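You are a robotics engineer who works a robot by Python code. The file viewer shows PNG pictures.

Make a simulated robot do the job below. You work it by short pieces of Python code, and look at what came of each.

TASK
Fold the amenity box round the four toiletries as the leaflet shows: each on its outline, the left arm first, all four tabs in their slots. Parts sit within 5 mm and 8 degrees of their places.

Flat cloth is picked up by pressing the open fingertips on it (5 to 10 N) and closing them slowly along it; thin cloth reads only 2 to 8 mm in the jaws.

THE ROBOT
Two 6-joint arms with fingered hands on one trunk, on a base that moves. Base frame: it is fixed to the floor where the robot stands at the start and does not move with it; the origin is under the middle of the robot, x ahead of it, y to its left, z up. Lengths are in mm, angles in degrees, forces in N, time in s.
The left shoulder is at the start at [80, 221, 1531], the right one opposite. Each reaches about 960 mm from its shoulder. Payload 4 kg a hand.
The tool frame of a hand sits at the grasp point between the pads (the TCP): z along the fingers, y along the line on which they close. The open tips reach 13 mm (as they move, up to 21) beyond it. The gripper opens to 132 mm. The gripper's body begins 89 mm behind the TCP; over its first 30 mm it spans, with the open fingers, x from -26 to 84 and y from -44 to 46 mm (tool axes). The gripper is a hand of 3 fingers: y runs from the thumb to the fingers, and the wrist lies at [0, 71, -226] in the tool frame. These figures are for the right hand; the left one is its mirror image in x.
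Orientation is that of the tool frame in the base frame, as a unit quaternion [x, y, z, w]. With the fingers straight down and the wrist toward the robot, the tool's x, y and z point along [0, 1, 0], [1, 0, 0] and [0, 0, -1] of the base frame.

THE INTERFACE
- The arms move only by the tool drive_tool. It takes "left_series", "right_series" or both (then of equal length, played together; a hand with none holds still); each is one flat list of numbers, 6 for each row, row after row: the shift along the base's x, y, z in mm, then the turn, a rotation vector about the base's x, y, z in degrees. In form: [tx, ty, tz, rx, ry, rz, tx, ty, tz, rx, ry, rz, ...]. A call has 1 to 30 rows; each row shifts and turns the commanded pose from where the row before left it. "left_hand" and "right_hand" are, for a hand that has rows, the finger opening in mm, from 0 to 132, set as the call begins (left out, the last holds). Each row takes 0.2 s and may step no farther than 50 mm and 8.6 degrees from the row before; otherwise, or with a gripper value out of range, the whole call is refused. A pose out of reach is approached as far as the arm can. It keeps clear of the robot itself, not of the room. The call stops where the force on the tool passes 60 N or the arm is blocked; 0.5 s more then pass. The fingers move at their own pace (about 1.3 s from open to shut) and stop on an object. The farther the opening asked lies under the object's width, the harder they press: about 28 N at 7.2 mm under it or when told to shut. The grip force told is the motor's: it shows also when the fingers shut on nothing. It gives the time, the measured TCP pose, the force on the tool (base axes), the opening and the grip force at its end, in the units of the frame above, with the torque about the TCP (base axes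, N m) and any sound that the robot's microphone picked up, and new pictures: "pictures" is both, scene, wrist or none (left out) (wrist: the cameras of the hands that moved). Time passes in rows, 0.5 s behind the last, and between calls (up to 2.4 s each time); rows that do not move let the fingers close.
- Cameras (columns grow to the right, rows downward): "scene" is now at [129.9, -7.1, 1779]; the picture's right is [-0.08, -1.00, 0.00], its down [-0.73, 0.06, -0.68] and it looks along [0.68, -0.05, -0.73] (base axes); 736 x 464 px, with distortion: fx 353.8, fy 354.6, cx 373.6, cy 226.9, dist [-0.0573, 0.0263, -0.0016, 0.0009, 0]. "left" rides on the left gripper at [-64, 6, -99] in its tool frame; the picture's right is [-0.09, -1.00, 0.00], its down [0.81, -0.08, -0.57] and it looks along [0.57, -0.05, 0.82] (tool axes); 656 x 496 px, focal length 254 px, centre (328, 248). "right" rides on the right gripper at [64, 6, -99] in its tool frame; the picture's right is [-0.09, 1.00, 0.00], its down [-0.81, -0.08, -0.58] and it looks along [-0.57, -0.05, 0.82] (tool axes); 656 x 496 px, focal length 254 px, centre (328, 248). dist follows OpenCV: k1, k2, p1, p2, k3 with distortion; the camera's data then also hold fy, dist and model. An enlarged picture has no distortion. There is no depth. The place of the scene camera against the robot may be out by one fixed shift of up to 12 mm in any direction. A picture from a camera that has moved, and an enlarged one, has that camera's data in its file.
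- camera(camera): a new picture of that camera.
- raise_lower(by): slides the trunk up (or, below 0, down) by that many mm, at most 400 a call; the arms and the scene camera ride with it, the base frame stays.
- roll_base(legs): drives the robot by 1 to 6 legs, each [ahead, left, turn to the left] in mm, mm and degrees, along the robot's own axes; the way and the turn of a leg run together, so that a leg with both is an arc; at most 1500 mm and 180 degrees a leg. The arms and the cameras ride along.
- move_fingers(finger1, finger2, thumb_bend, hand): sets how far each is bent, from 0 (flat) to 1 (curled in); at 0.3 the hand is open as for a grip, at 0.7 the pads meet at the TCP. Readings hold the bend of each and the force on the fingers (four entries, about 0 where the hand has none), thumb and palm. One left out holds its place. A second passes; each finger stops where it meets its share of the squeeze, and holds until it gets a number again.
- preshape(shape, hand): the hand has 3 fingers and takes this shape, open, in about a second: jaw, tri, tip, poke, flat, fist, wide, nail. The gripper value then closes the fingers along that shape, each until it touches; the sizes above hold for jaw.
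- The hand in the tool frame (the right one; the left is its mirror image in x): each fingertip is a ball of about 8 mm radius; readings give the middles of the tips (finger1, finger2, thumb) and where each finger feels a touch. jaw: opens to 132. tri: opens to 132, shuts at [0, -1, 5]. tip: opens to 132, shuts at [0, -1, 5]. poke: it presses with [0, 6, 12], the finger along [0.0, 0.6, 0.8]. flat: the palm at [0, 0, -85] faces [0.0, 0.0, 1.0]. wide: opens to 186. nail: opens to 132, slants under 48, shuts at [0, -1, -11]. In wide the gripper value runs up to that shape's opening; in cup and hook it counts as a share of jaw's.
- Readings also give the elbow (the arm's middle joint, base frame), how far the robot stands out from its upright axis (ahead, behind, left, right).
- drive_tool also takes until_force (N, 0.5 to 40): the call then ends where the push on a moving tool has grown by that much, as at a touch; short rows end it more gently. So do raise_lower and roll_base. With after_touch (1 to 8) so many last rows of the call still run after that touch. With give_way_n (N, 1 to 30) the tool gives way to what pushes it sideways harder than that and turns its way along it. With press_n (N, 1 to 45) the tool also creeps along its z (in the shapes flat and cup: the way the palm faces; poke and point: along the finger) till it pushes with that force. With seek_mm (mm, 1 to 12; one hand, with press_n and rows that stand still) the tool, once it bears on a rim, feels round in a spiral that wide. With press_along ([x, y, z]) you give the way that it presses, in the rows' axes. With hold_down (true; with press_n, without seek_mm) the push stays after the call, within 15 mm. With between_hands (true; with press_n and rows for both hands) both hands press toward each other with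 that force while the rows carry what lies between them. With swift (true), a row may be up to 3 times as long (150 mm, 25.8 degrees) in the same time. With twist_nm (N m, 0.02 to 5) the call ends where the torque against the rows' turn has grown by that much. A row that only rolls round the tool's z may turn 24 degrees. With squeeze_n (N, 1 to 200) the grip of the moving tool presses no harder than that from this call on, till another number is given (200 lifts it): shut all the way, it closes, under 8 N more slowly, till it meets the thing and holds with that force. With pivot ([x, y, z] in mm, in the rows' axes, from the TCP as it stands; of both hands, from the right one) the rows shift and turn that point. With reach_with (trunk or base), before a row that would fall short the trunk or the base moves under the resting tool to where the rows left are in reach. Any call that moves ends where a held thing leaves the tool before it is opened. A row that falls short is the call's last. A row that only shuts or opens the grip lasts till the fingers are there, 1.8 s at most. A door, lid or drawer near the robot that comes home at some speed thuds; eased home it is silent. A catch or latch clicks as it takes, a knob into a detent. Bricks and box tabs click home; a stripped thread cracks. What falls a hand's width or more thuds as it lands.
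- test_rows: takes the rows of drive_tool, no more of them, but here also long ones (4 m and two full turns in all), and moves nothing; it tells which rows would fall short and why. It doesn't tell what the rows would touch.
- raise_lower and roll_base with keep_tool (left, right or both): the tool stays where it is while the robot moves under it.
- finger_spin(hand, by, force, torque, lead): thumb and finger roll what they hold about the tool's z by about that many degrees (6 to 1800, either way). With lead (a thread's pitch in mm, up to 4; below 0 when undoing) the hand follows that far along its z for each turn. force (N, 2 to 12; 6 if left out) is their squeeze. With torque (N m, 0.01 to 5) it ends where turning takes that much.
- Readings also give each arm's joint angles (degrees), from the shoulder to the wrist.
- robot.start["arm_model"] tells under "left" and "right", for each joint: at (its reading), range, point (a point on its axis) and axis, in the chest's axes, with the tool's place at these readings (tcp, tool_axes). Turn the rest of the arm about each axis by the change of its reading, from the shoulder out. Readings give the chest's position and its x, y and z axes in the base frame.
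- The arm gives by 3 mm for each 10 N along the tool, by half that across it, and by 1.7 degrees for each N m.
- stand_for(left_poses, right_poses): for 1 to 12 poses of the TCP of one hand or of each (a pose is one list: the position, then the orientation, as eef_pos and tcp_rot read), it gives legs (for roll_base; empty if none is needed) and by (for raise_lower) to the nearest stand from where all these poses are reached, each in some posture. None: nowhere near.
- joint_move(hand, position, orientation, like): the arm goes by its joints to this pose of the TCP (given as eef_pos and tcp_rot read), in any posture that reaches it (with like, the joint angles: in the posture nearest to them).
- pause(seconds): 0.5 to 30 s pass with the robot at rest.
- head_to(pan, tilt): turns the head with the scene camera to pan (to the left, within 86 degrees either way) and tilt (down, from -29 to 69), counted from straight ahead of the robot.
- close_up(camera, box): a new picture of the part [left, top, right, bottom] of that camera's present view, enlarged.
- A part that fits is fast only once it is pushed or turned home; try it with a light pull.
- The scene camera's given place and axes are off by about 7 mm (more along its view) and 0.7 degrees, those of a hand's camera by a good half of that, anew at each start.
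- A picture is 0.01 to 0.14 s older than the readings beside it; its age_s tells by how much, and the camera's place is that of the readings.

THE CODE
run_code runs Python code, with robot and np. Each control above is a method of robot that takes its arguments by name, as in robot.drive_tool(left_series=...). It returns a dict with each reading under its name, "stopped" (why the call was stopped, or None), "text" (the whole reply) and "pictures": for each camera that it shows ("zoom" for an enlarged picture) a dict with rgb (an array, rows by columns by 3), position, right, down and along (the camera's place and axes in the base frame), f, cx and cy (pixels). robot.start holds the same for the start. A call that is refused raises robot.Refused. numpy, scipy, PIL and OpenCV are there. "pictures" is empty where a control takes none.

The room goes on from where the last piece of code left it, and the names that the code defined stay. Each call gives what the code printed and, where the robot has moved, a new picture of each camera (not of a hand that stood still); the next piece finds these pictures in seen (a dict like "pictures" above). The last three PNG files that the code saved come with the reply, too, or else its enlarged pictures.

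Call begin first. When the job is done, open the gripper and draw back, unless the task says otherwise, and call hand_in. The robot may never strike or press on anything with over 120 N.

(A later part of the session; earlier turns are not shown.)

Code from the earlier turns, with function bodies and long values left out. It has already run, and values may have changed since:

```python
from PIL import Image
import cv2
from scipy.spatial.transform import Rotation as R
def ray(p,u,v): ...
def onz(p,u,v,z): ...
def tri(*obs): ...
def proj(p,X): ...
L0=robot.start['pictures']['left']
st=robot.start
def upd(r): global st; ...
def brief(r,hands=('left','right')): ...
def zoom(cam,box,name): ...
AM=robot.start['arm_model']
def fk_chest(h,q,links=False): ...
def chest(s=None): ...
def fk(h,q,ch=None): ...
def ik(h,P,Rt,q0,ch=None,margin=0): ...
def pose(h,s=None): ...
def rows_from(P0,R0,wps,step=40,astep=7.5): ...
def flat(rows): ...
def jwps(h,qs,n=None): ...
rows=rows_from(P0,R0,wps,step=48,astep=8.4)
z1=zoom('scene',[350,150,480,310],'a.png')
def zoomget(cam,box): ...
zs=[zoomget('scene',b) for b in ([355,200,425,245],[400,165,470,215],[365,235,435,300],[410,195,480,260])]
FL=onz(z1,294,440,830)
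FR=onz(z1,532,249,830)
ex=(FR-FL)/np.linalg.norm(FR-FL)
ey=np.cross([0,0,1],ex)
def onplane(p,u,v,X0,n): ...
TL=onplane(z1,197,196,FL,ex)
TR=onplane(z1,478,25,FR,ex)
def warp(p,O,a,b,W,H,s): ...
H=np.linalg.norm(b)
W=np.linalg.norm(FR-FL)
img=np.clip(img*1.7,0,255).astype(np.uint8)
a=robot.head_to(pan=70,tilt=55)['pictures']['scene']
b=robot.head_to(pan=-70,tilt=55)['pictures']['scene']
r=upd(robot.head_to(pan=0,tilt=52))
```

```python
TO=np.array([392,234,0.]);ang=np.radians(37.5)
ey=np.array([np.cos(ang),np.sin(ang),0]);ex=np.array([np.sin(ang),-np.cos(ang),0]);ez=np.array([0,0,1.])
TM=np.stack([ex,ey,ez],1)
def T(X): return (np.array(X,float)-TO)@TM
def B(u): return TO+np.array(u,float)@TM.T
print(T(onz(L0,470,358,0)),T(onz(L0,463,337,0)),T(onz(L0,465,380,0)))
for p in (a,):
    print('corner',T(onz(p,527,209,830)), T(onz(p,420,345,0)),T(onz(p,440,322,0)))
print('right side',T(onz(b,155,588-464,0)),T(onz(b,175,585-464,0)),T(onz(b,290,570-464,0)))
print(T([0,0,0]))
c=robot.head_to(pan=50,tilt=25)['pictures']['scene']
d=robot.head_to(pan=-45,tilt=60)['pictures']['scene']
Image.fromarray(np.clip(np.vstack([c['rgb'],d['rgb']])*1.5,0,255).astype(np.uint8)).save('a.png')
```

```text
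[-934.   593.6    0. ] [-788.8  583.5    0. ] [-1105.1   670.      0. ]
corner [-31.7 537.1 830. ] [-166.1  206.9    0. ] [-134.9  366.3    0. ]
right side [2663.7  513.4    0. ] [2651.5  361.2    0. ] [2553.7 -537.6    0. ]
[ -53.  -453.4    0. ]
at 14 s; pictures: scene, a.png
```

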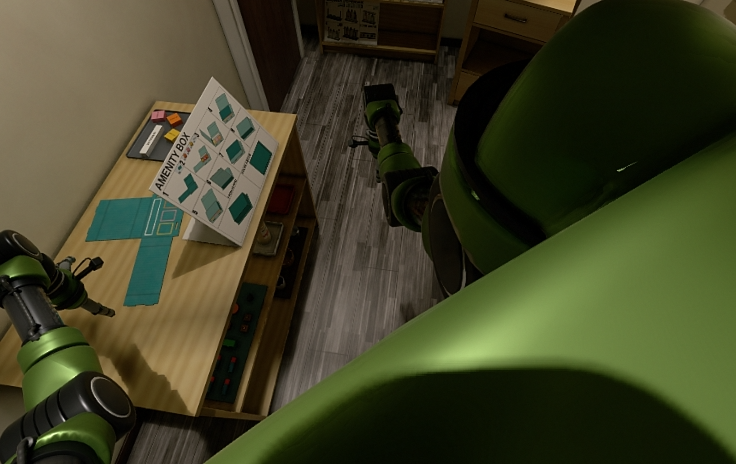

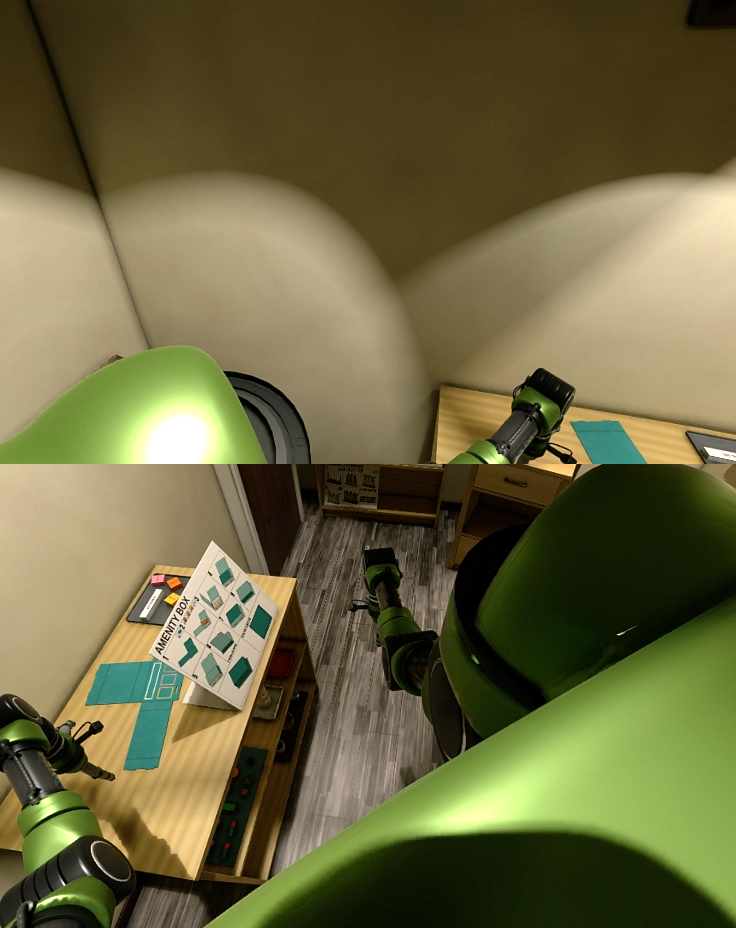

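```python
r=upd(robot.head_to(pan=5,tilt=48));Sc=r['pictures']['scene']
ZT=830
def boxof(p,pts,m=8):
    uv=proj(p,pts);return [uv[:,0].min()-m,uv[:,1].min()-m,uv[:,0].max()+m,uv[:,1].max()+m]
def topview(pics,u0,u1,v0,v1,z,s,name=None,grid=50,gain=1.6,Bf=None):
    Bf=Bf or B
    O=Bf([u0,v1,z]);a_=Bf([u0+1,v1,z])-O;b_=Bf([u0,v1-1,z])-O
    img=None
    for p in pics:
        w,m=warp(p,O,a_,b_,u1-u0,v1-v0,s)
        if img is None: img=w
        else: img[m]=w[m]
    img=np.clip(img*gain,0,255).astype(np.uint8).copy()
    if grid:
        ov=img.copy()
        for u in range(int(np.ceil(u0/grid))*grid,int(u1)+1,grid):
            x=int(round((u-u0)*s));cv2.line(ov,(x,0),(x,img.shape[0]),(255,255,255),1);cv2.putText(img,str(u),(x+2,12),0,0.4,(255,255,0),1);cv2.putText(ov,str(u),(x+2,12),0,0.4,(255,255,0),1)
        for v in range(int(np.ceil(v0/grid))*grid,int(v1)+1,grid):
            y=int(round((v1-v)*s));cv2.line(ov,(0,y),(img.shape[1],y),(255,255,255),1);cv2.putText(img,str(v),(2,y-2),0,0.4,(255,255,0),1);cv2.putText(ov,str(v),(2,y-2),0,0.4,(255,255,0),1)
        img=cv2.addWeighted(img,0.75,ov,0.25,0)
    if name: Image.fromarray(img).save(name)
    return img
zz=[zoomget('scene',boxof(Sc,[B([u,v,ZT]) for u in us for v in vs])) for us,vs in (((200,620),(180,560)),((650,1000),(350,570)))]
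_=topview([Sc]+zz,-30,1030,-30,620,ZT,1.4,'a.png')
```

```text
at 15 s; pictures: scene, a.png
```

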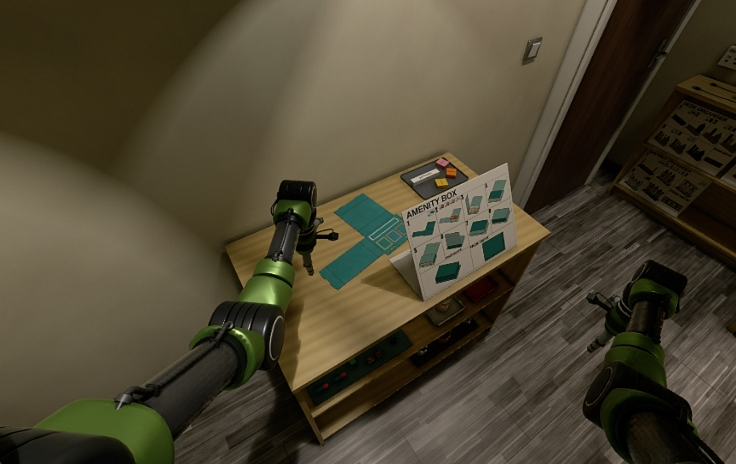

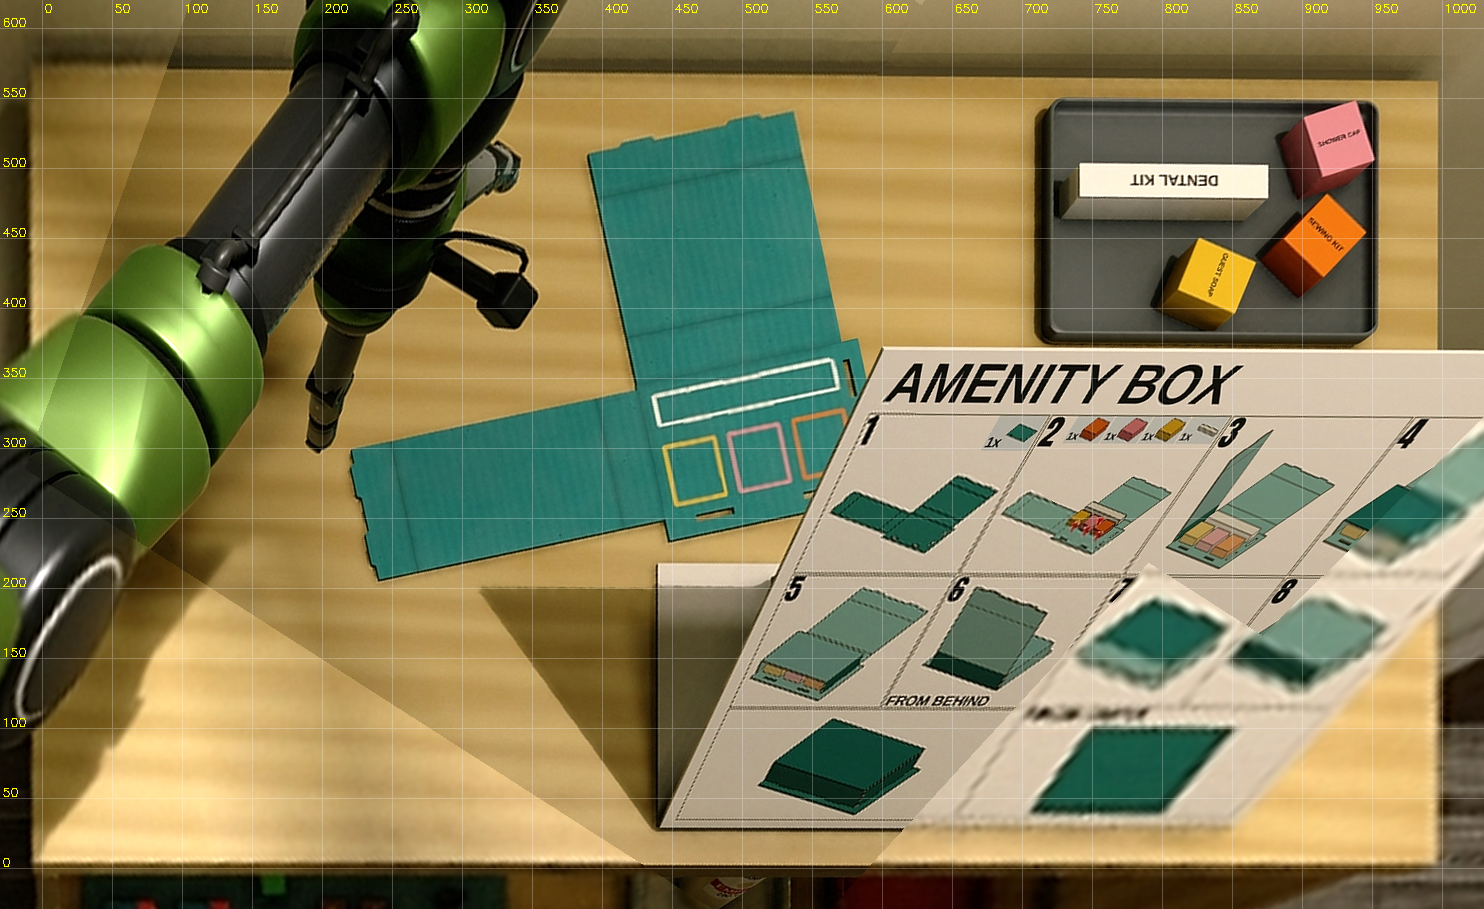

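```python
def stand(u,v,hd,zc):
    # hd: heading relative to table 'into' direction (deg, CCW)
    p=B([u,v,0]);a=ang+np.radians(hd);C=R.from_euler('z',a).as_matrix()
    return np.array([p[0],p[1],zc])+C@np.array([3.3,1.7,0]),C
def spheres(h,q,ch=None,P=None,Rt=None,gap=132):
    p,r_,pts=fk(h,q,ch);P=p if P is None else P;Rt=r_ if Rt is None else Rt
    S=[];sh,el,wr=pts[1],pts[3],pts[5]
    for t in np.linspace(0,1,7): S.append((*(sh+(el-sh)*t),72,0))
    for t in np.linspace(0,1,10): S.append((*(el+(wr-el)*t),68 if t<0.4 else 48,1))
    S.append((*wr,62,2))
    sx=1 if h=='right' else -1
    for l,rad in (([0,45,-195],48),([0,20,-165],46),([0,0,-135],48),([0,0,-110],46)): S.append((*(P+Rt@np.array(l,float)),rad,3))
    S.append((*(P+Rt@np.array([sx*70,6,-107])),24,4))
    g=gap/2+8
    for s_ in (-1,1):
        for l,rad in (([0,s_*(g*.5+25),-65],24),([0,s_*(g*.8+12),-30],22)): S.append((*(P+Rt@np.array(l,float)),rad,5))
    return np.array(S)
LEAF=np.array([[28,830],[175,1092],[218,830]],float)
def d_leaf(X):
    U=T(X);du=np.maximum(0,np.maximum(438-U[:,0],U[:,0]-850));p=U[:,1:3];d=np.full(len(U),1e9);ins=np.ones(len(U),bool)
    for i in range(3):
        a_,b_=LEAF[i],LEAF[(i+1)%3];e=b_-a_;t=np.clip((p-a_)@e/(e@e),0,1);d=np.minimum(d,np.linalg.norm(p-a_-t[:,None]*e,axis=1))
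        ins&=(e[0]*(p[:,1]-a_[1])-e[1]*(p[:,0]-a_[0]))<0
    d[ins]=0;return np.hypot(du,d)
def clear(S):
    U=T(S[:,:3]);dl=d_leaf(S[:,:3])-S[:,3];dw=575-U[:,1]-S[:,3]
    dd=np.stack([np.maximum(0,np.maximum(-5-U[:,0],U[:,0]-1000)),np.maximum(0,np.maximum(-U[:,1],U[:,1]-575)),np.maximum(0,U[:,2]-ZT)],1)
    dt=np.linalg.norm(dd,axis=1)-S[:,3]
    return dict(leaf=round(dl.min()),wall=round(dw.min()),table=round(dt.min()))
for q in ([0,20,0,110,0,-100,0],[0,15,0,120,0,-100,0],[0,10,0,125,0,-105,0]):
    P,Rt,pts=fk('left',q);S=spheres('left',q);print(q,P,Rt[:,2].round(2).tolist(),pts[[3,5]].round().tolist(),(S[S[:,4]>1][:,2]-S[S[:,4]>1][:,3]).min())
print(onz(r['pictures']['scene'],368,453,300))
print(clear(spheres('left',st['left_joint angles'])),clear(spheres('right',st['right_joint angles'])))
```

```text
[0, 20, 0, 110, 0, -100, 0] [ 718.1  219.9 1239.1] [0.94, 0.0, -0.34] [[244.0, 220.0, 1192.0], [530.0, 220.0, 1383.0]] 1160.4054870675075
[0, 15, 0, 120, 0, -100, 0] [ 682.   219.9 1267.2] [0.97, 0.0, -0.26] [[214.0, 220.0, 1179.0], [482.0, 220.0, 1394.0]] 1184.1835642601377
[0, 10, 0, 125, 0, -105, 0] [ 639.   219.9 1240. ] [0.94, 0.0, -0.34] [[183.0, 220.0, 1168.0], [451.0, 220.0, 1383.0]] 1161.2965391408386
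[351.  48. 300.]
{'leaf': 173, 'wall': 259, 'table': 143} {'leaf': 357, 'wall': 841, 'table': 336}
at 15 s; pictures: none, as the robot has not moved
```

```python
def play(h,rows,hand=None,check=True,**kw):
    rows=np.array(rows);r=None
    for i in range(0,len(rows),30):
        a={h+'_series':flat(rows[i:i+30])}
        if check:
            t=robot.test_rows(**a)
            if 'every row is in reach' not in t['text']:
                print('NOT IN REACH:',t['text']);raise RuntimeError('reach')
        if hand is not None: a[h+'_hand']=hand
        r=upd(robot.drive_tool(**a,**kw))
        if r['stopped']: print('STOP',r['stopped']);break
    return r
def jgo(h,qs,hand=None,minclear=25):
    q0=np.array(st[h+'_joint angles'],float);qq=q0;worst={}
    for q1 in qs:
        for t in np.linspace(0,1,12):
            c=clear(spheres(h,qq+(np.array(q1)-qq)*t))
            for k in c: worst[k]=min(worst.get(k,1e9),c[k])
        qq=np.array(q1,float)
    if min(worst.values())<minclear: print(worst);raise RuntimeError('clear')
    P0,R0=pose(h)
    return play(h,rows_from(P0,R0,jwps(h,qs),step=48,astep=8.4),hand=hand)
QT=[0,10,0,125,0,-105,0]
jgo('left',[QT]);r=jgo('right',[[35,10,0,125,0,-105,0],QT]);brief(r)
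R0p=robot.start['pictures']['right']
for z in (200,300,400): print(z,onz(R0p,185,90,z),onz(R0p,165,0,z),onz(R0p,100,130,z))
r=upd(robot.head_to(pan=0,tilt=69));print(st['stands out'],st['chest position'])
```

```text
stopped=None t=23.6
 left pos [641.0, 220.5, 1238.4] rot [0.58, 0.579, 0.406, 0.404] F [-0.7, 0.2, -1.4] gap 131.8 grip 0.1
 right pos [640.7, -222.1, 1238.6] rot [0.581, 0.574, 0.407, 0.409] F [0.3, 0.5, -0.6] gap 132.3 grip 0.0
200 [ 229.4 -170.9  200. ] [258.6  16.4 200. ] [ -81.9 -249.8  200. ]
300 [ 278.  -169.8  300. ] [303.8  -4.1 300. ] [   2.7 -239.5  300. ]
400 [ 326.6 -168.6  400. ] [349.1 -24.7 400. ] [  87.3 -229.3  400. ]
[681.0, 290.0, 293.0, 293.0] [3.3, 0.2, 1531.4]
at 25 s; pictures: scene, right, left
```

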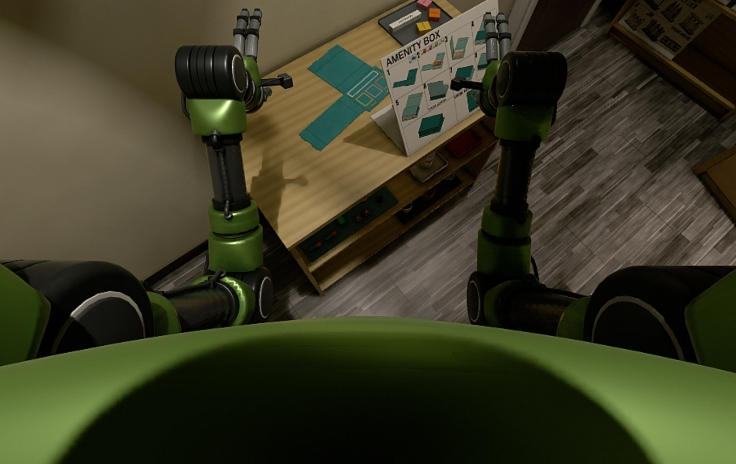

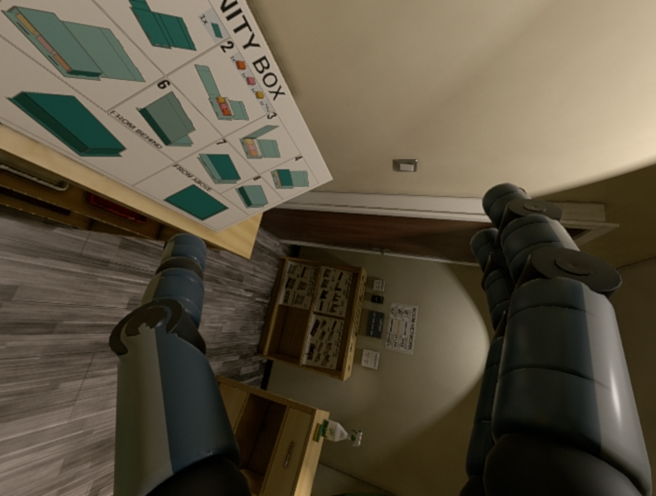

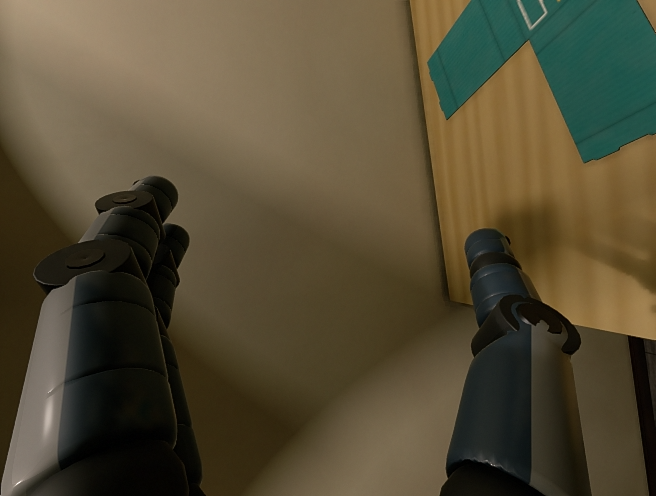

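```python
def rob():
    x,y,hd=st['robot x, y, heading'];U=T([x,y,0]);return U[0],U[1],hd-np.degrees(ang)
def roll_to(u,v,hd=None,**kw):
    x,y,h0=st['robot x, y, heading'];legs=[]
    if hd is not None and abs(hd+np.degrees(ang)-h0)>0.7:
        legs.append([0,0,float(hd+np.degrees(ang)-h0)]);h0=hd+np.degrees(ang)
    d=B([u,v,0])-np.array([x,y,0]);a=np.radians(h0)
    legs.append([float(d[0]*np.cos(a)+d[1]*np.sin(a)),float(-d[0]*np.sin(a)+d[1]*np.cos(a)),0])
    r=upd(robot.roll_base(legs=legs,**kw));print('roll',r['stopped'],np.round(rob(),1));return r
upd(robot.head_to(pan=0,tilt=52))
r=roll_to(200,-440,0);brief(r);print(r['text'])
```

```text
roll None [ 199.9 -439.3   -0.3]
stopped=None t=30.6
 left pos [539.1, 372.9, 1240.1] rot [0.364, 0.735, 0.513, 0.253] F [-0.1, 0.4, 0.0] gap 131.8 grip 0.0
 right pos [807.2, 22.5, 1239.2] rot [0.364, 0.731, 0.518, 0.256] F [0.1, 0.0, -0.2] gap 132.3 grip 0.1
clock: 30.6
left_eef_pos: [539.1, 372.9, 1240.1]
left_tcp_rot: [0.364, 0.735, 0.513, 0.253]
left_force: [-0.1, 0.4, 0.0]
left_ft_torque: [0.0, 0.03, 0.02]
left_finger_gap: 131.8
left_grasp_force: 0.0
left_shape: jaw
left_bend: [0.3, 0.3, 0.3]
left_finger forces: [0.1, 0.1, 0.1, 0.0, 0.0, 0.0]
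left_fingertips: [[-12.5, 73.8, 5.7], [11.8, 73.9, 4.6], [0.1, -74.6, 4.9]]
left_joint angles: [0.0, 10.0, 0.0, 125.2, -0.1, -105.1, -0.1]
left_elbow: [175.7, 92.2, 1166.9]
right_eef_pos: [807.2, 22.5, 1239.2]
right_tcp_rot: [0.364, 0.731, 0.518, 0.256]
right_force: [0.1, 0.0, -0.2]
right_ft_torque: [-0.05, 0.0, 0.0]
right_finger_gap: 132.3
right_grasp_force: 0.1
right_shape: jaw
right_bend: [0.3, 0.3, 0.3]
right_finger forces: [0.1, 0.0, 0.0, 0.0, 0.0, 0.0]
right_fingertips: [[12.1, 74.0, 5.4], [-11.4, 74.3, 5.0], [-0.8, -74.9, 4.3]]
right_joint angles: [-0.1, 9.6, 0.0, 125.3, -0.1, -104.2, 0.6]
right_elbow: [440.2, -259.5, 1166.5]
trunk travel left (down, up): [-783.0, 57.0]
robot x, y, heading: [165.2, -192.0, 37.2]
stands out: [681.0, 290.0, 294.0, 292.0]
chest position: [165.6, -190.1, 1530.8]
chest axes: [[0.7945, 0.6072, -0.0022], [-0.6072, 0.7945, -0.0007], [0.0014, 0.0019, 1.0]]
head pan, tilt: [0.1, 52.0]
at 31 s; pictures: scene, right, left
```

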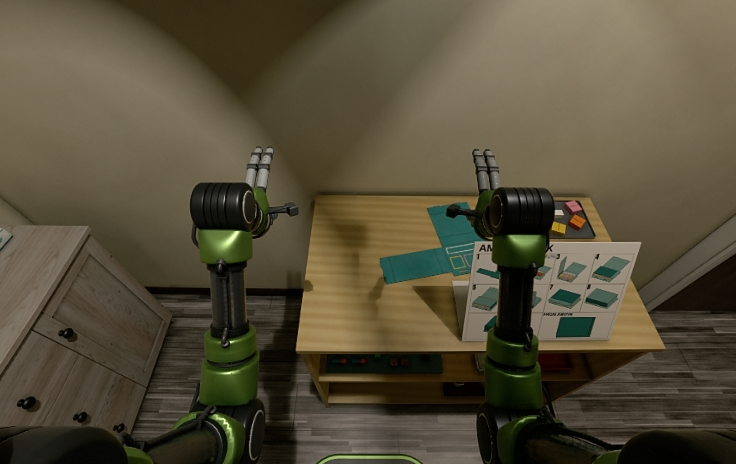

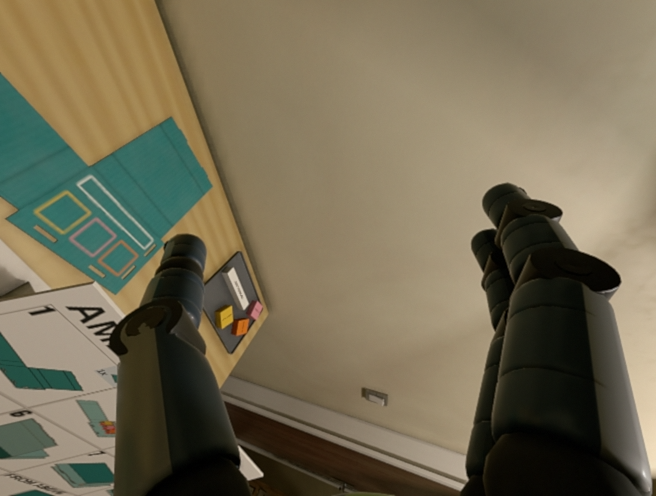

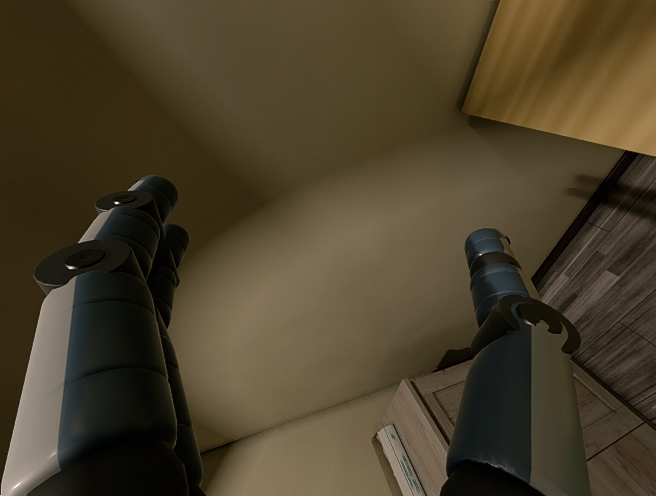

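```python
def Rdown(psi,tu=0,tv=0):
    # tool y at psi from table 'into' (CCW); then lean: fingers point tv deg toward +v, tu deg toward +u
    a=np.radians(psi);y=np.array([-np.sin(a),np.cos(a),0]);z=np.array([0,0,-1.]);M=np.stack([np.cross(y,z),y,z],1)
    M=R.from_euler('y',-tu,degrees=True).as_matrix()@R.from_euler('x',tv,degrees=True).as_matrix()@M
    return TM@M
def ik_all(h,P,Rt,ch=None):
    # analytic-ish: several seeds
    out=[]
    for s5,s6,s7 in ((0,-80,0),(60,-70,-90),(-60,-70,90),(60,-70,90),(-60,-70,-90),(0,-40,160),(0,-40,-160),(150,70,-150),(-150,70,150),(150,70,0),(-150,70,0)):
        q,e=ik(h,P,Rt,[0,40,0,40,s5,s6,s7],ch)
        if e<1 and not any(np.abs(q-o).max()<3 for o in out): out.append(q)
    return out
def marg(h,q):
    rg=np.array(AM[h]['range'],float);m=np.minimum(q-rg[:,0],rg[:,1]-q);m[2]=999;return m.min()
ch=stand(200,-380,0,1480)
for h,U in (('left',[150,100,850]),('left',[330,270,850]),('right',[330,270,850]),('right',[250,150,850]),('left',[50,150,850])):
    for psi in (0,45,90,135,-45,-90,-135):
        sol=ik_all(h,B(U),Rdown(psi),ch)
        print(h,U,psi,[(q.round().astype(int).tolist(),clear(spheres(h,q,ch))['leaf']) for q in sol if q[5]<0])
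```

```text
left [150, 100, 850] 0 []
left [150, 100, 850] 45 [([-15, 14, 0, 74, 36, -107, 65], 216)]
left [150, 100, 850] 90 [([-14, 5, 0, 85, 39, -81, 101], 195)]
left [150, 100, 850] 135 [([-19, -1, 0, 93, 20, -56, 148], 216)]
left [150, 100, 850] -45 []
left [150, 100, 850] -90 [([-31, 14, 0, 73, -35, -108, -64], 163)]
left [150, 100, 850] -135 [([-32, 5, 0, 85, -39, -82, -100], 197)]
left [330, 270, 850] 0 []
left [330, 270, 850] 45 []
left [330, 270, 850] 90 []
left [330, 270, 850] 135 []
left [330, 270, 850] -45 []
left [330, 270, 850] -90 []
left [330, 270, 850] -135 []
right [330, 270, 850] 0 []
right [330, 270, 850] 45 []
right [330, 270, 850] 90 [([-16, 46, 0, 20, -39, -81, -63], 48)]
right [330, 270, 850] 135 [([-15, 28, 0, 53, -38, -64, -108], 42)]
right [330, 270, 850] -45 []
right [330, 270, 850] -90 [([-2, 36, 0, 39, 41, -77, 82], -4)]
right [330, 270, 850] -135 [([-4, 24, 0, 59, 31, -55, 128], 8)]
right [250, 150, 850] 0 []
right [250, 150, 850] 45 []
right [250, 150, 850] 90 [([-28, 22, 0, 62, -36, -103, -64], 95)]
right [250, 150, 850] 135 [([-29, 12, 0, 76, -39, -78, -102], 116)]
right [250, 150, 850] -45 [([-13, 23, 0, 61, 35, -105, 61], 78)]
right [250, 150, 850] -90 [([-12, 13, 0, 75, 40, -81, 98], 56)]
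right [250, 150, 850] -135 [([-17, 6, 0, 84, 22, -56, 145], 87)]
left [50, 150, 850] 0 []
left [50, 150, 850] 45 [([-3, 20, 0, 65, 31, -112, 52], 316)]
left [50, 150, 850] 90 [([0, 11, 0, 77, 40, -89, 89], 295)]
left [50, 150, 850] 135 [([-3, 3, 0, 87, 29, -62, 131], 316)]
left [50, 150, 850] -45 []
left [50, 150, 850] -90 [([-18, 15, 0, 72, -38, -99, -75], 256)]
left [50, 150, 850] -135 [([-17, 6, 0, 84, -36, -73, -112], 281)]
at 31 s; pictures: none, as the robot has not moved
```

```python
def cur(h):
    P,Rt=pose(h);return T(P),Rt
def track(h,wps,ch=None,gap=132):
    # IK along Cartesian waypoints; returns last q, min joint margin, worst clearance
    q=np.array(st[h+'_joint angles'],float);P0,R0=pose(h);rows=rows_from(P0,R0,wps,30,6);worst={};mm=999;emax=0
    for rw in rows:
        P0=P0+rw[:3];R0=R.from_rotvec(rw[3:],degrees=True).as_matrix()@R0
        q,e=ik(h,P0,R0,q,ch);emax=max(emax,e);mm=min(mm,marg(h,q))
        c=clear(spheres(h,q,ch,gap=gap))
        for k in c: worst[k]=min(worst.get(k,1e9),c[k])
    return q,round(mm,1),worst,round(emax,1)
def go(h,wps,step=30,astep=6,hand=None,minleaf=15,**kw):
    # wps in table frame: list of (U,Rt or None)
    P0,R0=pose(h);W=[];Rl=R0
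    for U,Rt in wps:
        Rl=Rl if Rt is None else Rt;W.append((B(U),Rl))
    q,mm,w,e=track(h,W,gap=st[h+'_finger_gap'] if hand is None else hand)
    if w['leaf']<minleaf or w['wall']<10: print(q,mm,w,e);raise RuntimeError('clear')
    return play(h,rows_from(P0,R0,W,step,astep),hand=hand,**kw)
def pick_q(h,U,Rt,ch=None):
    sol=[q for q in ik_all(h,B(U),Rt,ch) if q[5]<0]
    return sol[0] if sol else None
def show(h):
    U,Rt=cur(h);M=TM.T@Rt
    print(h,'U',U,'z',M[:,2].round(3).tolist(),'y',M[:,1].round(3).tolist(),'F',np.array(st[h+'_force'])@TM,'gap',st[h+'_finger_gap'],'grip',st[h+'_grasp_force'],'stop',st['stopped'],'q',np.round(st[h+'_joint angles']).tolist())
def tips(h):
    P,Rt=pose(h);return T(P+np.array(st[h+'_fingertips'])@Rt.T)
r=roll_to(200,-388)
r=upd(robot.raise_lower(by=-50))
q=pick_q('right',[250,130,960],Rdown(110));print(q)
r=jgo('right',[[-25,15,0,110,-10,-95,-30],q],hand=80,minclear=10);show('right');print(tips('right'))
```

```text
roll None [ 201.  -394.2   -0.3]
[ -29.6   16.     0.    88.7  -41.6 -107.4  -92.5]
right U [250.9 138.2 954. ] z [-0.001, 0.004, -1.0] y [-0.94, -0.342, -0.0] F [-0.1 -0.1  0.4] gap 81.3 grip 0.0 stop None q [-29.0, 16.0, 0.0, 88.0, -42.0, -106.0, -92.0]
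[[209.9 110.3 948.8]
 [201.8 133.4 948.6]
 [298.3 154.8 948.2]]
at 38 s; pictures: scene, right, left
```

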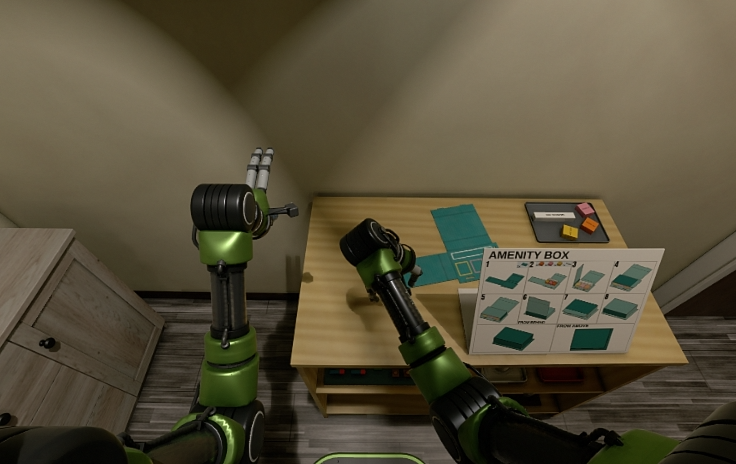

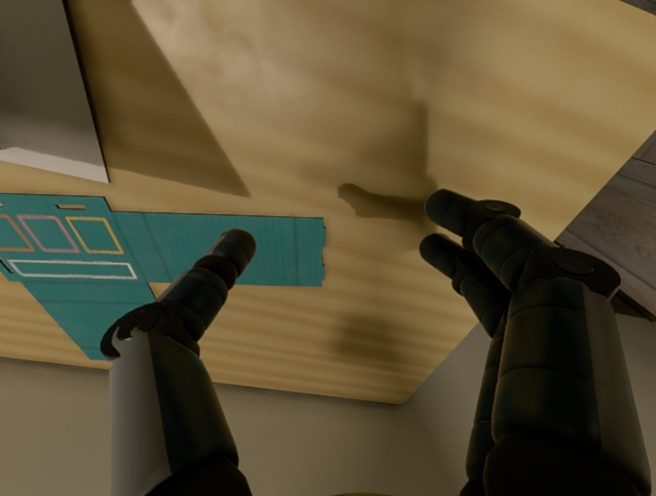

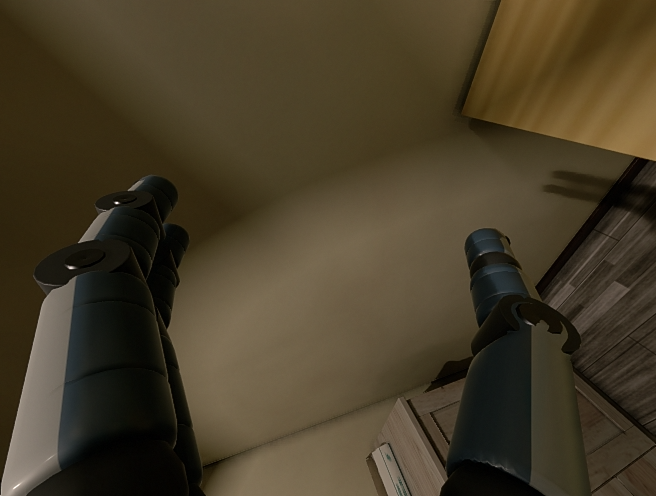

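```python
def rel(h,d,n=None,step=10,hand=None,check=True,**kw):
    d=np.array(d,float);n=n or int(max(1,np.ceil(np.linalg.norm(d)/step)))
    return play(h,[np.r_[TM@d/n,0,0,0]]*n,hand=hand,check=check,**kw)
go('right',[([250,130,880],Rdown(110))]);show('right')
r=rel('right',[0,0,-50],step=2,until_force=2.5);show('right');print(tips('right'));print(r['text'])
```

```text
right U [250.  126.7 882.5] z [0.001, 0.004, -1.0] y [-0.94, -0.342, -0.002] F [0.8 0.1 0. ] gap 81.3 grip 0.1 stop None q [-30.0, 14.0, 0.0, 79.0, -40.0, -98.0, -84.0]
STOP stopped in row 25 (right hand): the force on the tool changed by as much as was asked; the commanded pose now lies on the row's line, as far along as the tool got
right U [247.8 126.7 834.6] z [-0.002, 0.002, -1.0] y [-0.94, -0.342, 0.001] F [0.8 0.1 0.3] gap 81.4 grip 0.0 stop stopped in row 25 (right hand): the force on the tool changed by as much as was asked; the commanded pose now lies on the row's line, as far along as the tool got q [-30.0, 15.0, 0.0, 69.0, -39.0, -92.0, -78.0]
[[206.8  98.7 829.5]
 [198.7 121.8 829.3]
 [295.3 143.2 828.8]]
clock: 44.8
left_eef_pos: [578.2, 404.9, 1189.1]
left_tcp_rot: [0.364, 0.735, 0.513, 0.253]
left_force: [0.0, -0.6, 0.6]
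left_ft_torque: [0.0, 0.02, 0.0]
left_finger_gap: 131.8
left_grasp_force: 0.1
left_shape: jaw
left_bend: [0.3, 0.3, 0.3]
left_finger forces: [0.0, 0.1, 0.1, 0.0, 0.0, 0.1]
left_fingertips: [[-12.5, 73.8, 5.7], [11.8, 73.9, 4.6], [0.1, -74.6, 4.9]]
left_joint angles: [0.0, 9.7, 0.0, 125.0, -0.1, -104.7, -0.1]
left_elbow: [216.5, 124.1, 1119.0]
right_eef_pos: [643.4, 114.5, 834.6]
right_tcp_rot: [-0.481, 0.877, 0.001, 0.001]
right_force: [0.6, -0.6, 0.3]
right_ft_torque: [0.01, -0.07, -0.03]
right_finger_gap: 81.4
right_grasp_force: 0.0
right_shape: jaw
right_bend: [0.46, 0.46, 0.45]
right_finger forces: [0.1, 0.2, 0.1, 0.0, 0.1, 0.0]
right_fingertips: [[12.3, 48.1, 5.1], [-12.2, 47.8, 5.4], [0.7, -50.2, 5.8]]
right_joint angles: [-30.3, 15.4, 0.0, 69.1, -39.4, -92.2, -78.4]
right_elbow: [454.4, -162.8, 1132.6]
right joints allow a turn about the tool's z of: [60.0, -80.0]
trunk travel left (down, up): [-736.0, 104.0]
robot x, y, heading: [201.4, -165.5, 37.2]
stands out: [681.0, 290.0, 293.0, 318.0]
chest position: [207.9, -158.6, 1484.2]
chest axes: [[0.7935, 0.6085, -0.0025], [-0.6085, 0.7935, -0.0005], [0.0016, 0.0019, 1.0]]
head pan, tilt: [0.1, 52.0]
stopped in row 25 (right hand): the force on the tool changed by as much as was asked; the commanded pose now lies on the row's line, as far along as the tool got
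at 45 s; pictures: scene, right
```

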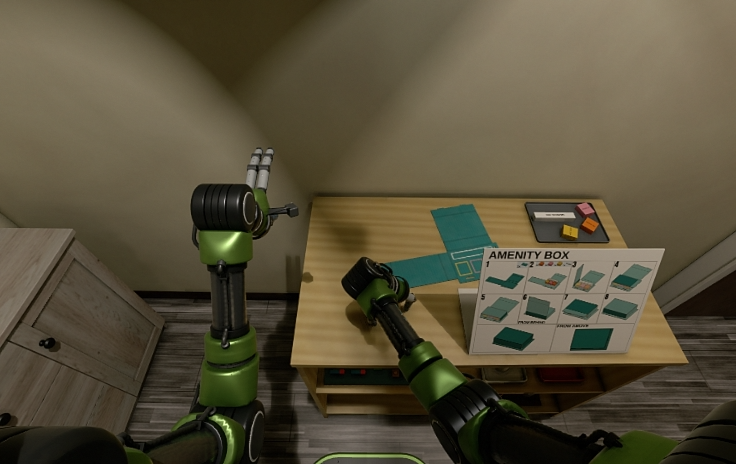

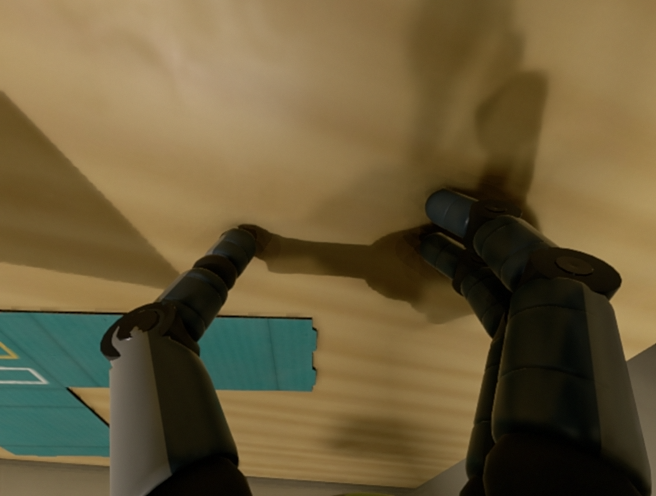

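```python
for i in range(4):
    r=play('right',[[0,0,-1,0,0,0],[0]*6,[0]*6,[0]*6]);print(cur('right')[0],r['right_force'],r['right_finger forces'],tips('right')[:,2],[k for k in r if 'touch' in k])
print(r['text'])
r=rel('right',[0,0,40]);show('right')
```

```text
[247.9 126.6 834.4] [-0.2, -0.2, 2.3] [1.2, 0.8, 0.1, 0.0, 0.0, 0.0] [829.3 829.1 828.6] ['right_touch']
[247.4 126.6 834.2] [-0.7, -1.5, 3.7] [2.0, 1.8, 0.1, 0.1, 0.3, 0.1] [829.2 829.  828.3] ['right_touch']
[248.1 128.9 833.8] [-1.2, -2.5, 6.3] [3.0, 3.6, 0.0, 0.0, 0.0, 0.1] [829.  828.7 830.2] ['right_touch']
[248.5 129.  834. ] [-1.2, -0.4, 8.9] [3.7, 2.4, 0.0, 0.1, 2.8, 0.0] [829.2 828.8 830.4] ['right_touch']
clock: 48.7
left_eef_pos: [577.4, 404.7, 1189.5]
left_tcp_rot: [0.364, 0.735, 0.513, 0.253]
left_force: [0.1, 0.0, -0.4]
left_mean force: [-0.04, -0.04, 0.11]
left_ft_torque: [-0.01, 0.0, -0.05]
left_finger_gap: 131.8
left_grasp_force: 0.1
left_shape: jaw
left_bend: [0.3, 0.3, 0.3]
left_finger forces: [0.0, 0.1, 0.1, 0.0, 0.0, 0.0]
left_fingertips: [[-12.5, 73.8, 5.7], [11.8, 73.9, 4.6], [0.1, -74.6, 4.9]]
left_joint angles: [0.0, 9.8, 0.0, 124.9, -0.1, -104.7, -0.1]
left_elbow: [216.5, 124.1, 1119.0]
right_eef_pos: [645.6, 115.4, 834.0]
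right_tcp_rot: [-0.481, 0.876, 0.002, -0.002]
right_force: [-1.2, -0.4, 8.9]
right_mean force: [-0.21, 0.08, 8.31]
right_ft_torque: [0.07, 0.18, 0.02]
right_finger_gap: 80.3
right_grasp_force: 0.0
right_shape: jaw
right_bend: [0.46, 0.46, 0.46]
right_finger forces: [3.7, 2.4, 0.0, 0.1, 2.8, 0.0]
right_fingertips: [[12.3, 48.1, 5.1], [-12.2, 47.8, 5.4], [-0.4, -48.6, 3.3]]
right_touch: [[11.0, 52.0, 14.0], [-12.0, 50.9, 14.3], [0.3, -54.3, 14.0]]
right_joint angles: [-30.0, 15.7, 0.0, 68.5, -39.2, -91.7, -78.6]
right_elbow: [457.6, -160.6, 1132.6]
right joints allow a turn about the tool's z of: [70.0, -80.0]
trunk travel left (down, up): [-736.0, 104.0]
robot x, y, heading: [201.4, -165.4, 37.2]
stands out: [680.0, 290.0, 294.0, 318.0]
chest position: [206.8, -159.6, 1483.9]
chest axes: [[0.7935, 0.6086, -0.0015], [-0.6086, 0.7935, -0.0007], [0.0008, 0.0014, 1.0]]
head pan, tilt: [0.1, 52.0]
right U [248.8 126.9 870.7] z [0.004, -0.003, -1.0] y [-0.94, -0.342, -0.003] F [-0.8  0.5  0.8] gap 81.7 grip 0.1 stop None q [-30.0, 15.0, 0.0, 76.0, -40.0, -97.0, -83.0]
at 50 s; pictures: scene, right
```

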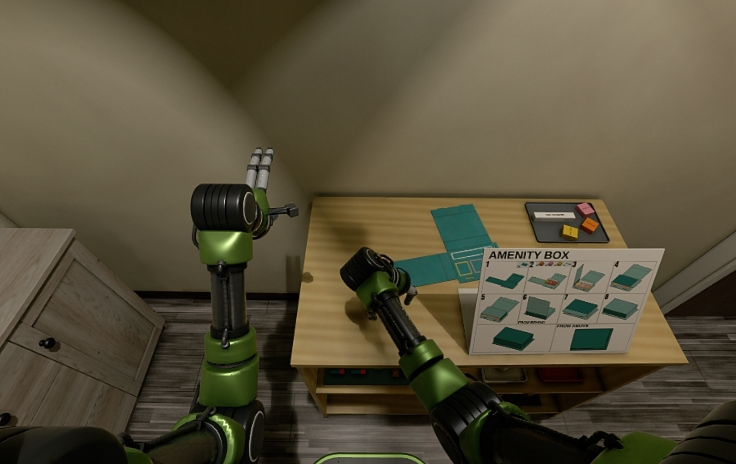

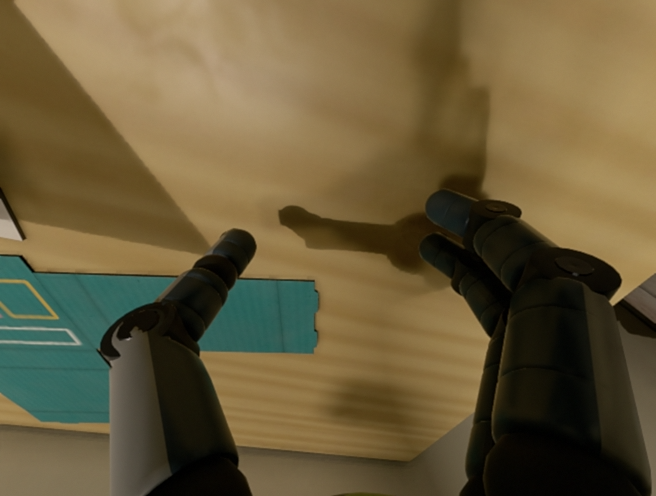

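```python
ZT=820.2
def cam(c): return robot.camera(camera=c)['pictures'][c]
r=go('right',[([250,130,960],Rdown(110))]);show('right')
Sc=cam('scene');W=cam('right')
zz=[zoomget('scene',boxof(Sc,[B([u,v,ZT]) for u in us for v in vs])) for us,vs in (((200,620),(180,560)),((650,1000),(350,570)))]
_=topview([Sc]+zz,-30,1030,-30,620,ZT+2,1.3,'a.png')
_=topview([W],150,700,100,600,ZT+2,2,'b.png')
print(T(onz(Sc,470,355,ZT)),T(onz(Sc,627,353,ZT)))
FL=onz(Sc,470,355,ZT);print(T(onplane(Sc,483,248,FL,ex)))
```

```text
right U [245.9 131.7 962. ] z [-0.004, 0.001, -1.0] y [-0.939, -0.344, 0.004] F [0.3 0.2 0.2] gap 81.7 grip 0.1 stop None q [-30.0, 16.0, 0.0, 90.0, -42.0, -108.0, -92.0]
[444.2  23.5 820.2] [854.1  23.7 820.2]
[ 444.2  182.  1070.4]
at 51 s; pictures: scene, right, a.png, b.png
```

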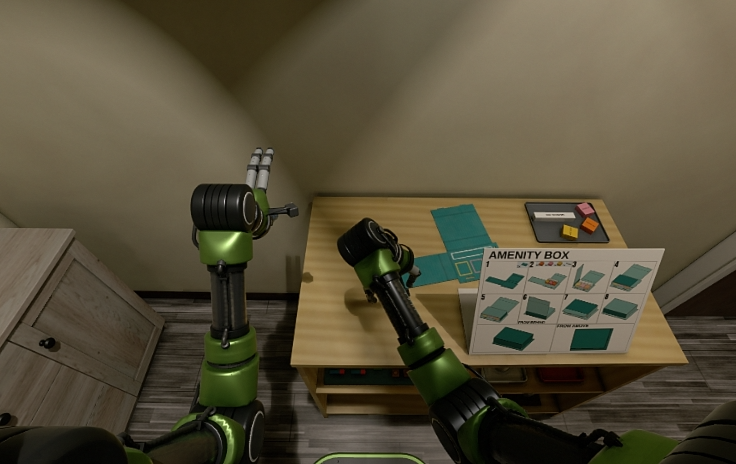

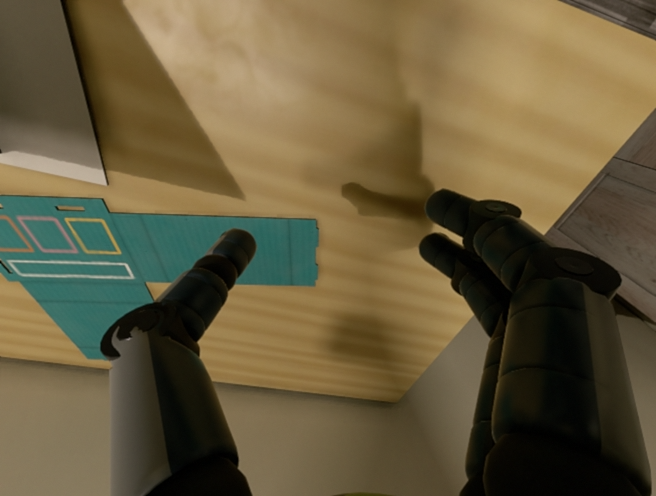

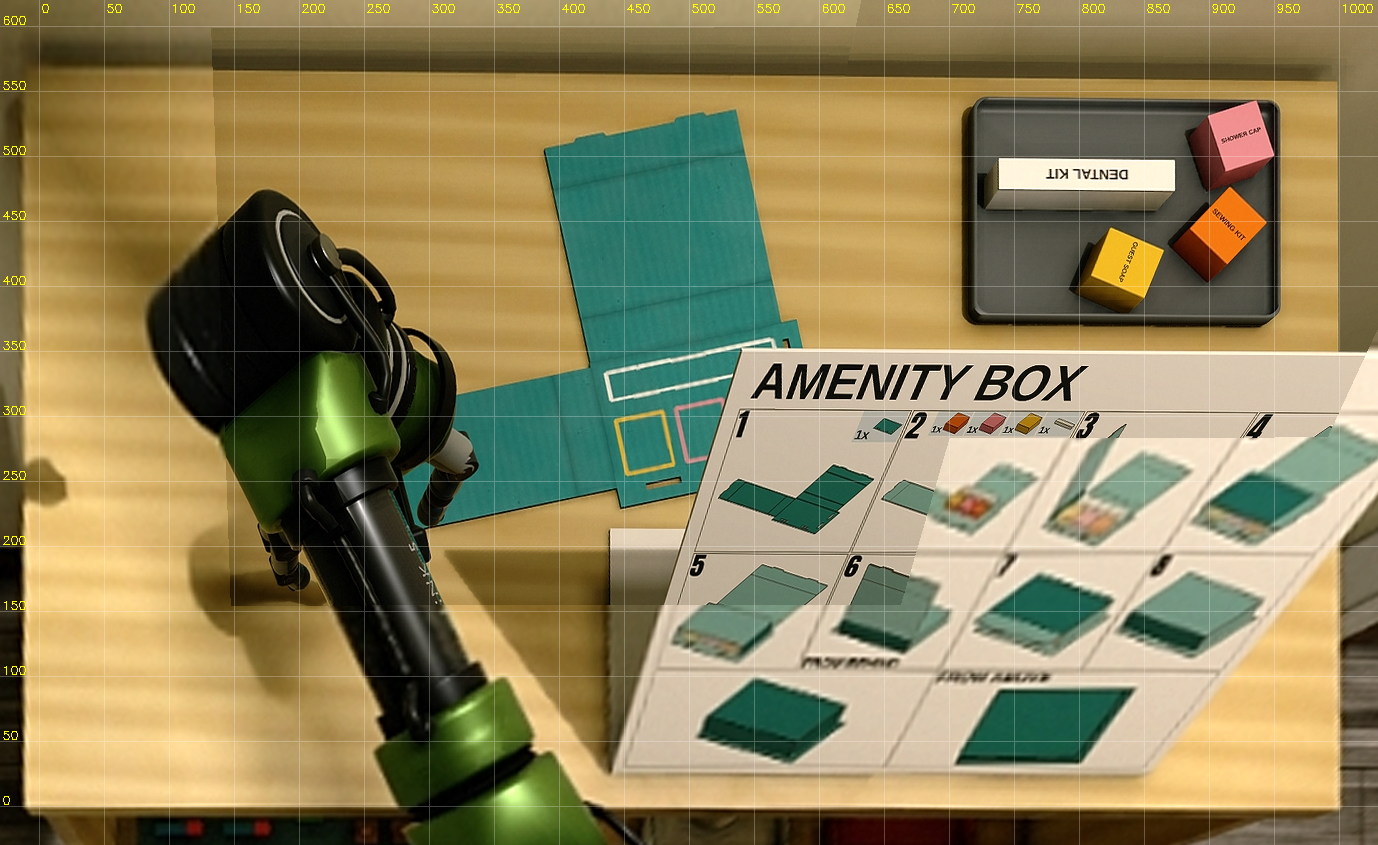

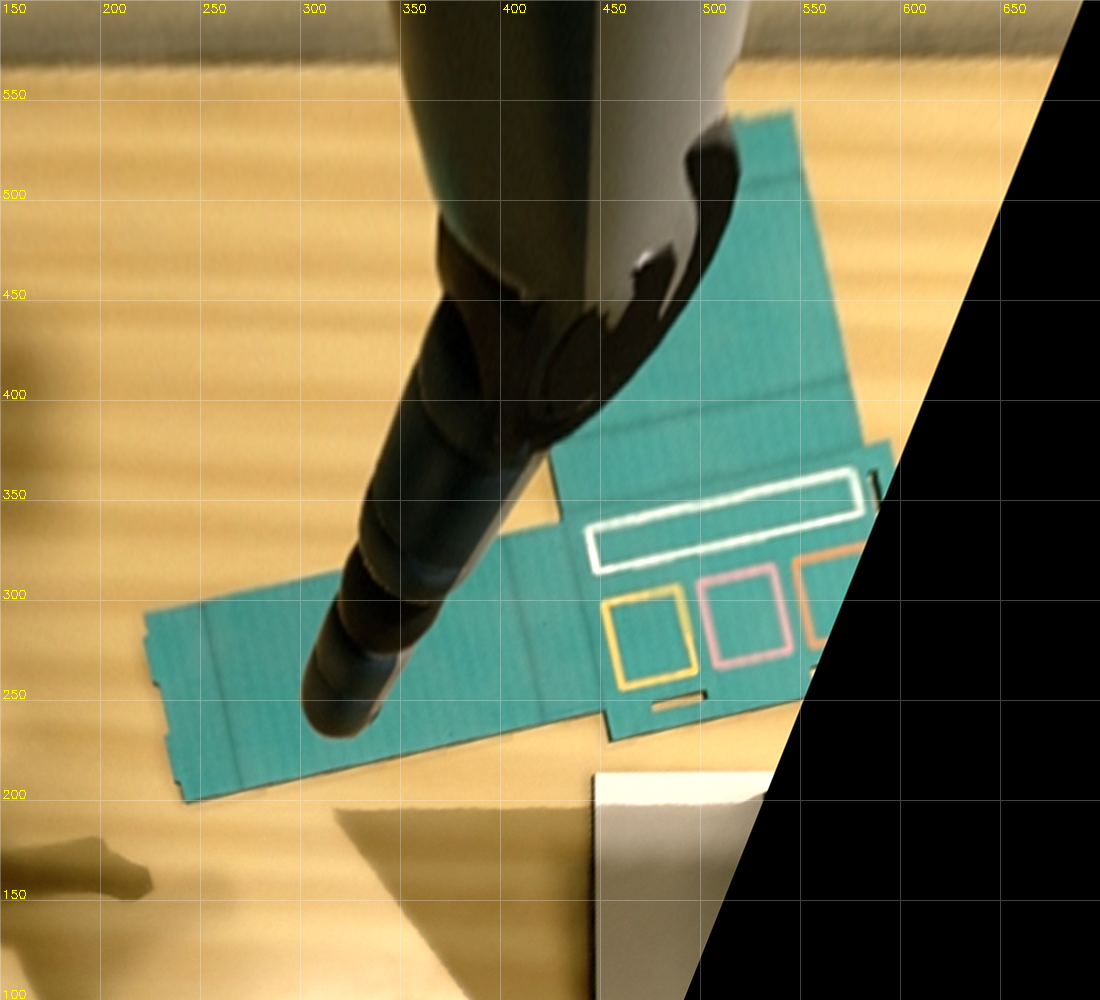

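```python
LEAF=np.array([[22,820],[180,1085],[216,820]],float)
ORIG=dict(corner=(450,229),rot=12.3)
r=go('right',[([325,265,900],Rdown(102)),([325,265,848],Rdown(102))]);show('right')
r=rel('right',[0,0,-20],step=2,until_force=2.5);show('right');print(tips('right'))
r=play('right',[[0]*6]*4,press_n=6);show('right');print(r['right_finger forces'])
r=rel('right',[-50,3,0],step=6,press_n=6);show('right');print(r['right_finger forces'],r['right_ft_torque'])
```

```text
right U [329.  264.3 849.3] z [0.002, -0.0, -1.0] y [-0.978, -0.207, -0.002] F [ 0.5  0.4 -1. ] gap 81.7 grip 0.1 stop None q [-16.0, 38.0, 0.0, 35.0, -41.0, -80.0, -76.0]
STOP stopped in row 7 (right hand): the force on the tool changed by as much as was asked; the commanded pose now lies on the row's line, as far along as the tool got
right U [328.1 264.9 836.4] z [-0.002, 0.002, -1.0] y [-0.979, -0.204, 0.001] F [0.9 0.8 1. ] gap 81.7 grip 0.0 stop stopped in row 7 (right hand): the force on the tool changed by as much as was asked; the commanded pose now lies on the row's line, as far along as the tool got q [-16.0, 41.0, 0.0, 28.0, -41.0, -76.0, -73.0]
[[283.5 243.1 831.3]
 [279.4 266.9 831.2]
 [375.7 274.8 831.3]]
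right U [327.2 264.8 837. ] z [-0.006, -0.001, -1.0] y [-0.978, -0.209, 0.006] F [ 1.9 -1.3  6.7] gap 79.0 grip 0.0 stop None q [-16.0, 42.0, 0.0, 26.0, -41.0, -76.0, -72.0]
[2.2, 3.9, 0.0, 0.1, 0.0, 0.1]
NOT IN REACH: right hand would fall short: row 5, 8 (row 5: the arm is stretched; short by 6.0 mm and 0.0 degrees; the last pose is in reach with the trunk moved by -150.0 mm; with reach_with the robot looks for a place from which the rows are in reach)
right fingertips at the last pose, as now bent (base frame): [[730.0, 197.0, 830.0], [745.0, 215.0, 830.0], [811.0, 143.0, 831.0]]
Traceback (most recent call last):
  File "code21", line 7, in <module>
    r=rel('right',[-50,3,0],step=6,press_n=6);show('right');print(r['right_finger forces'],r['right_ft_torque'])
  File "code18", line 4, in rel
    return play(h,[np.r_[TM@d/n,0,0,0]]*n,hand=hand,check=check,**kw)
  File "code14", line 9, in play
    print('NOT IN REACH:',t['text']);raise RuntimeError('reach')
                                     ^^^^^^^^^^^^^^^^^^^^^^^^^^^
RuntimeError: reach
at 56 s; pictures: scene, right
```

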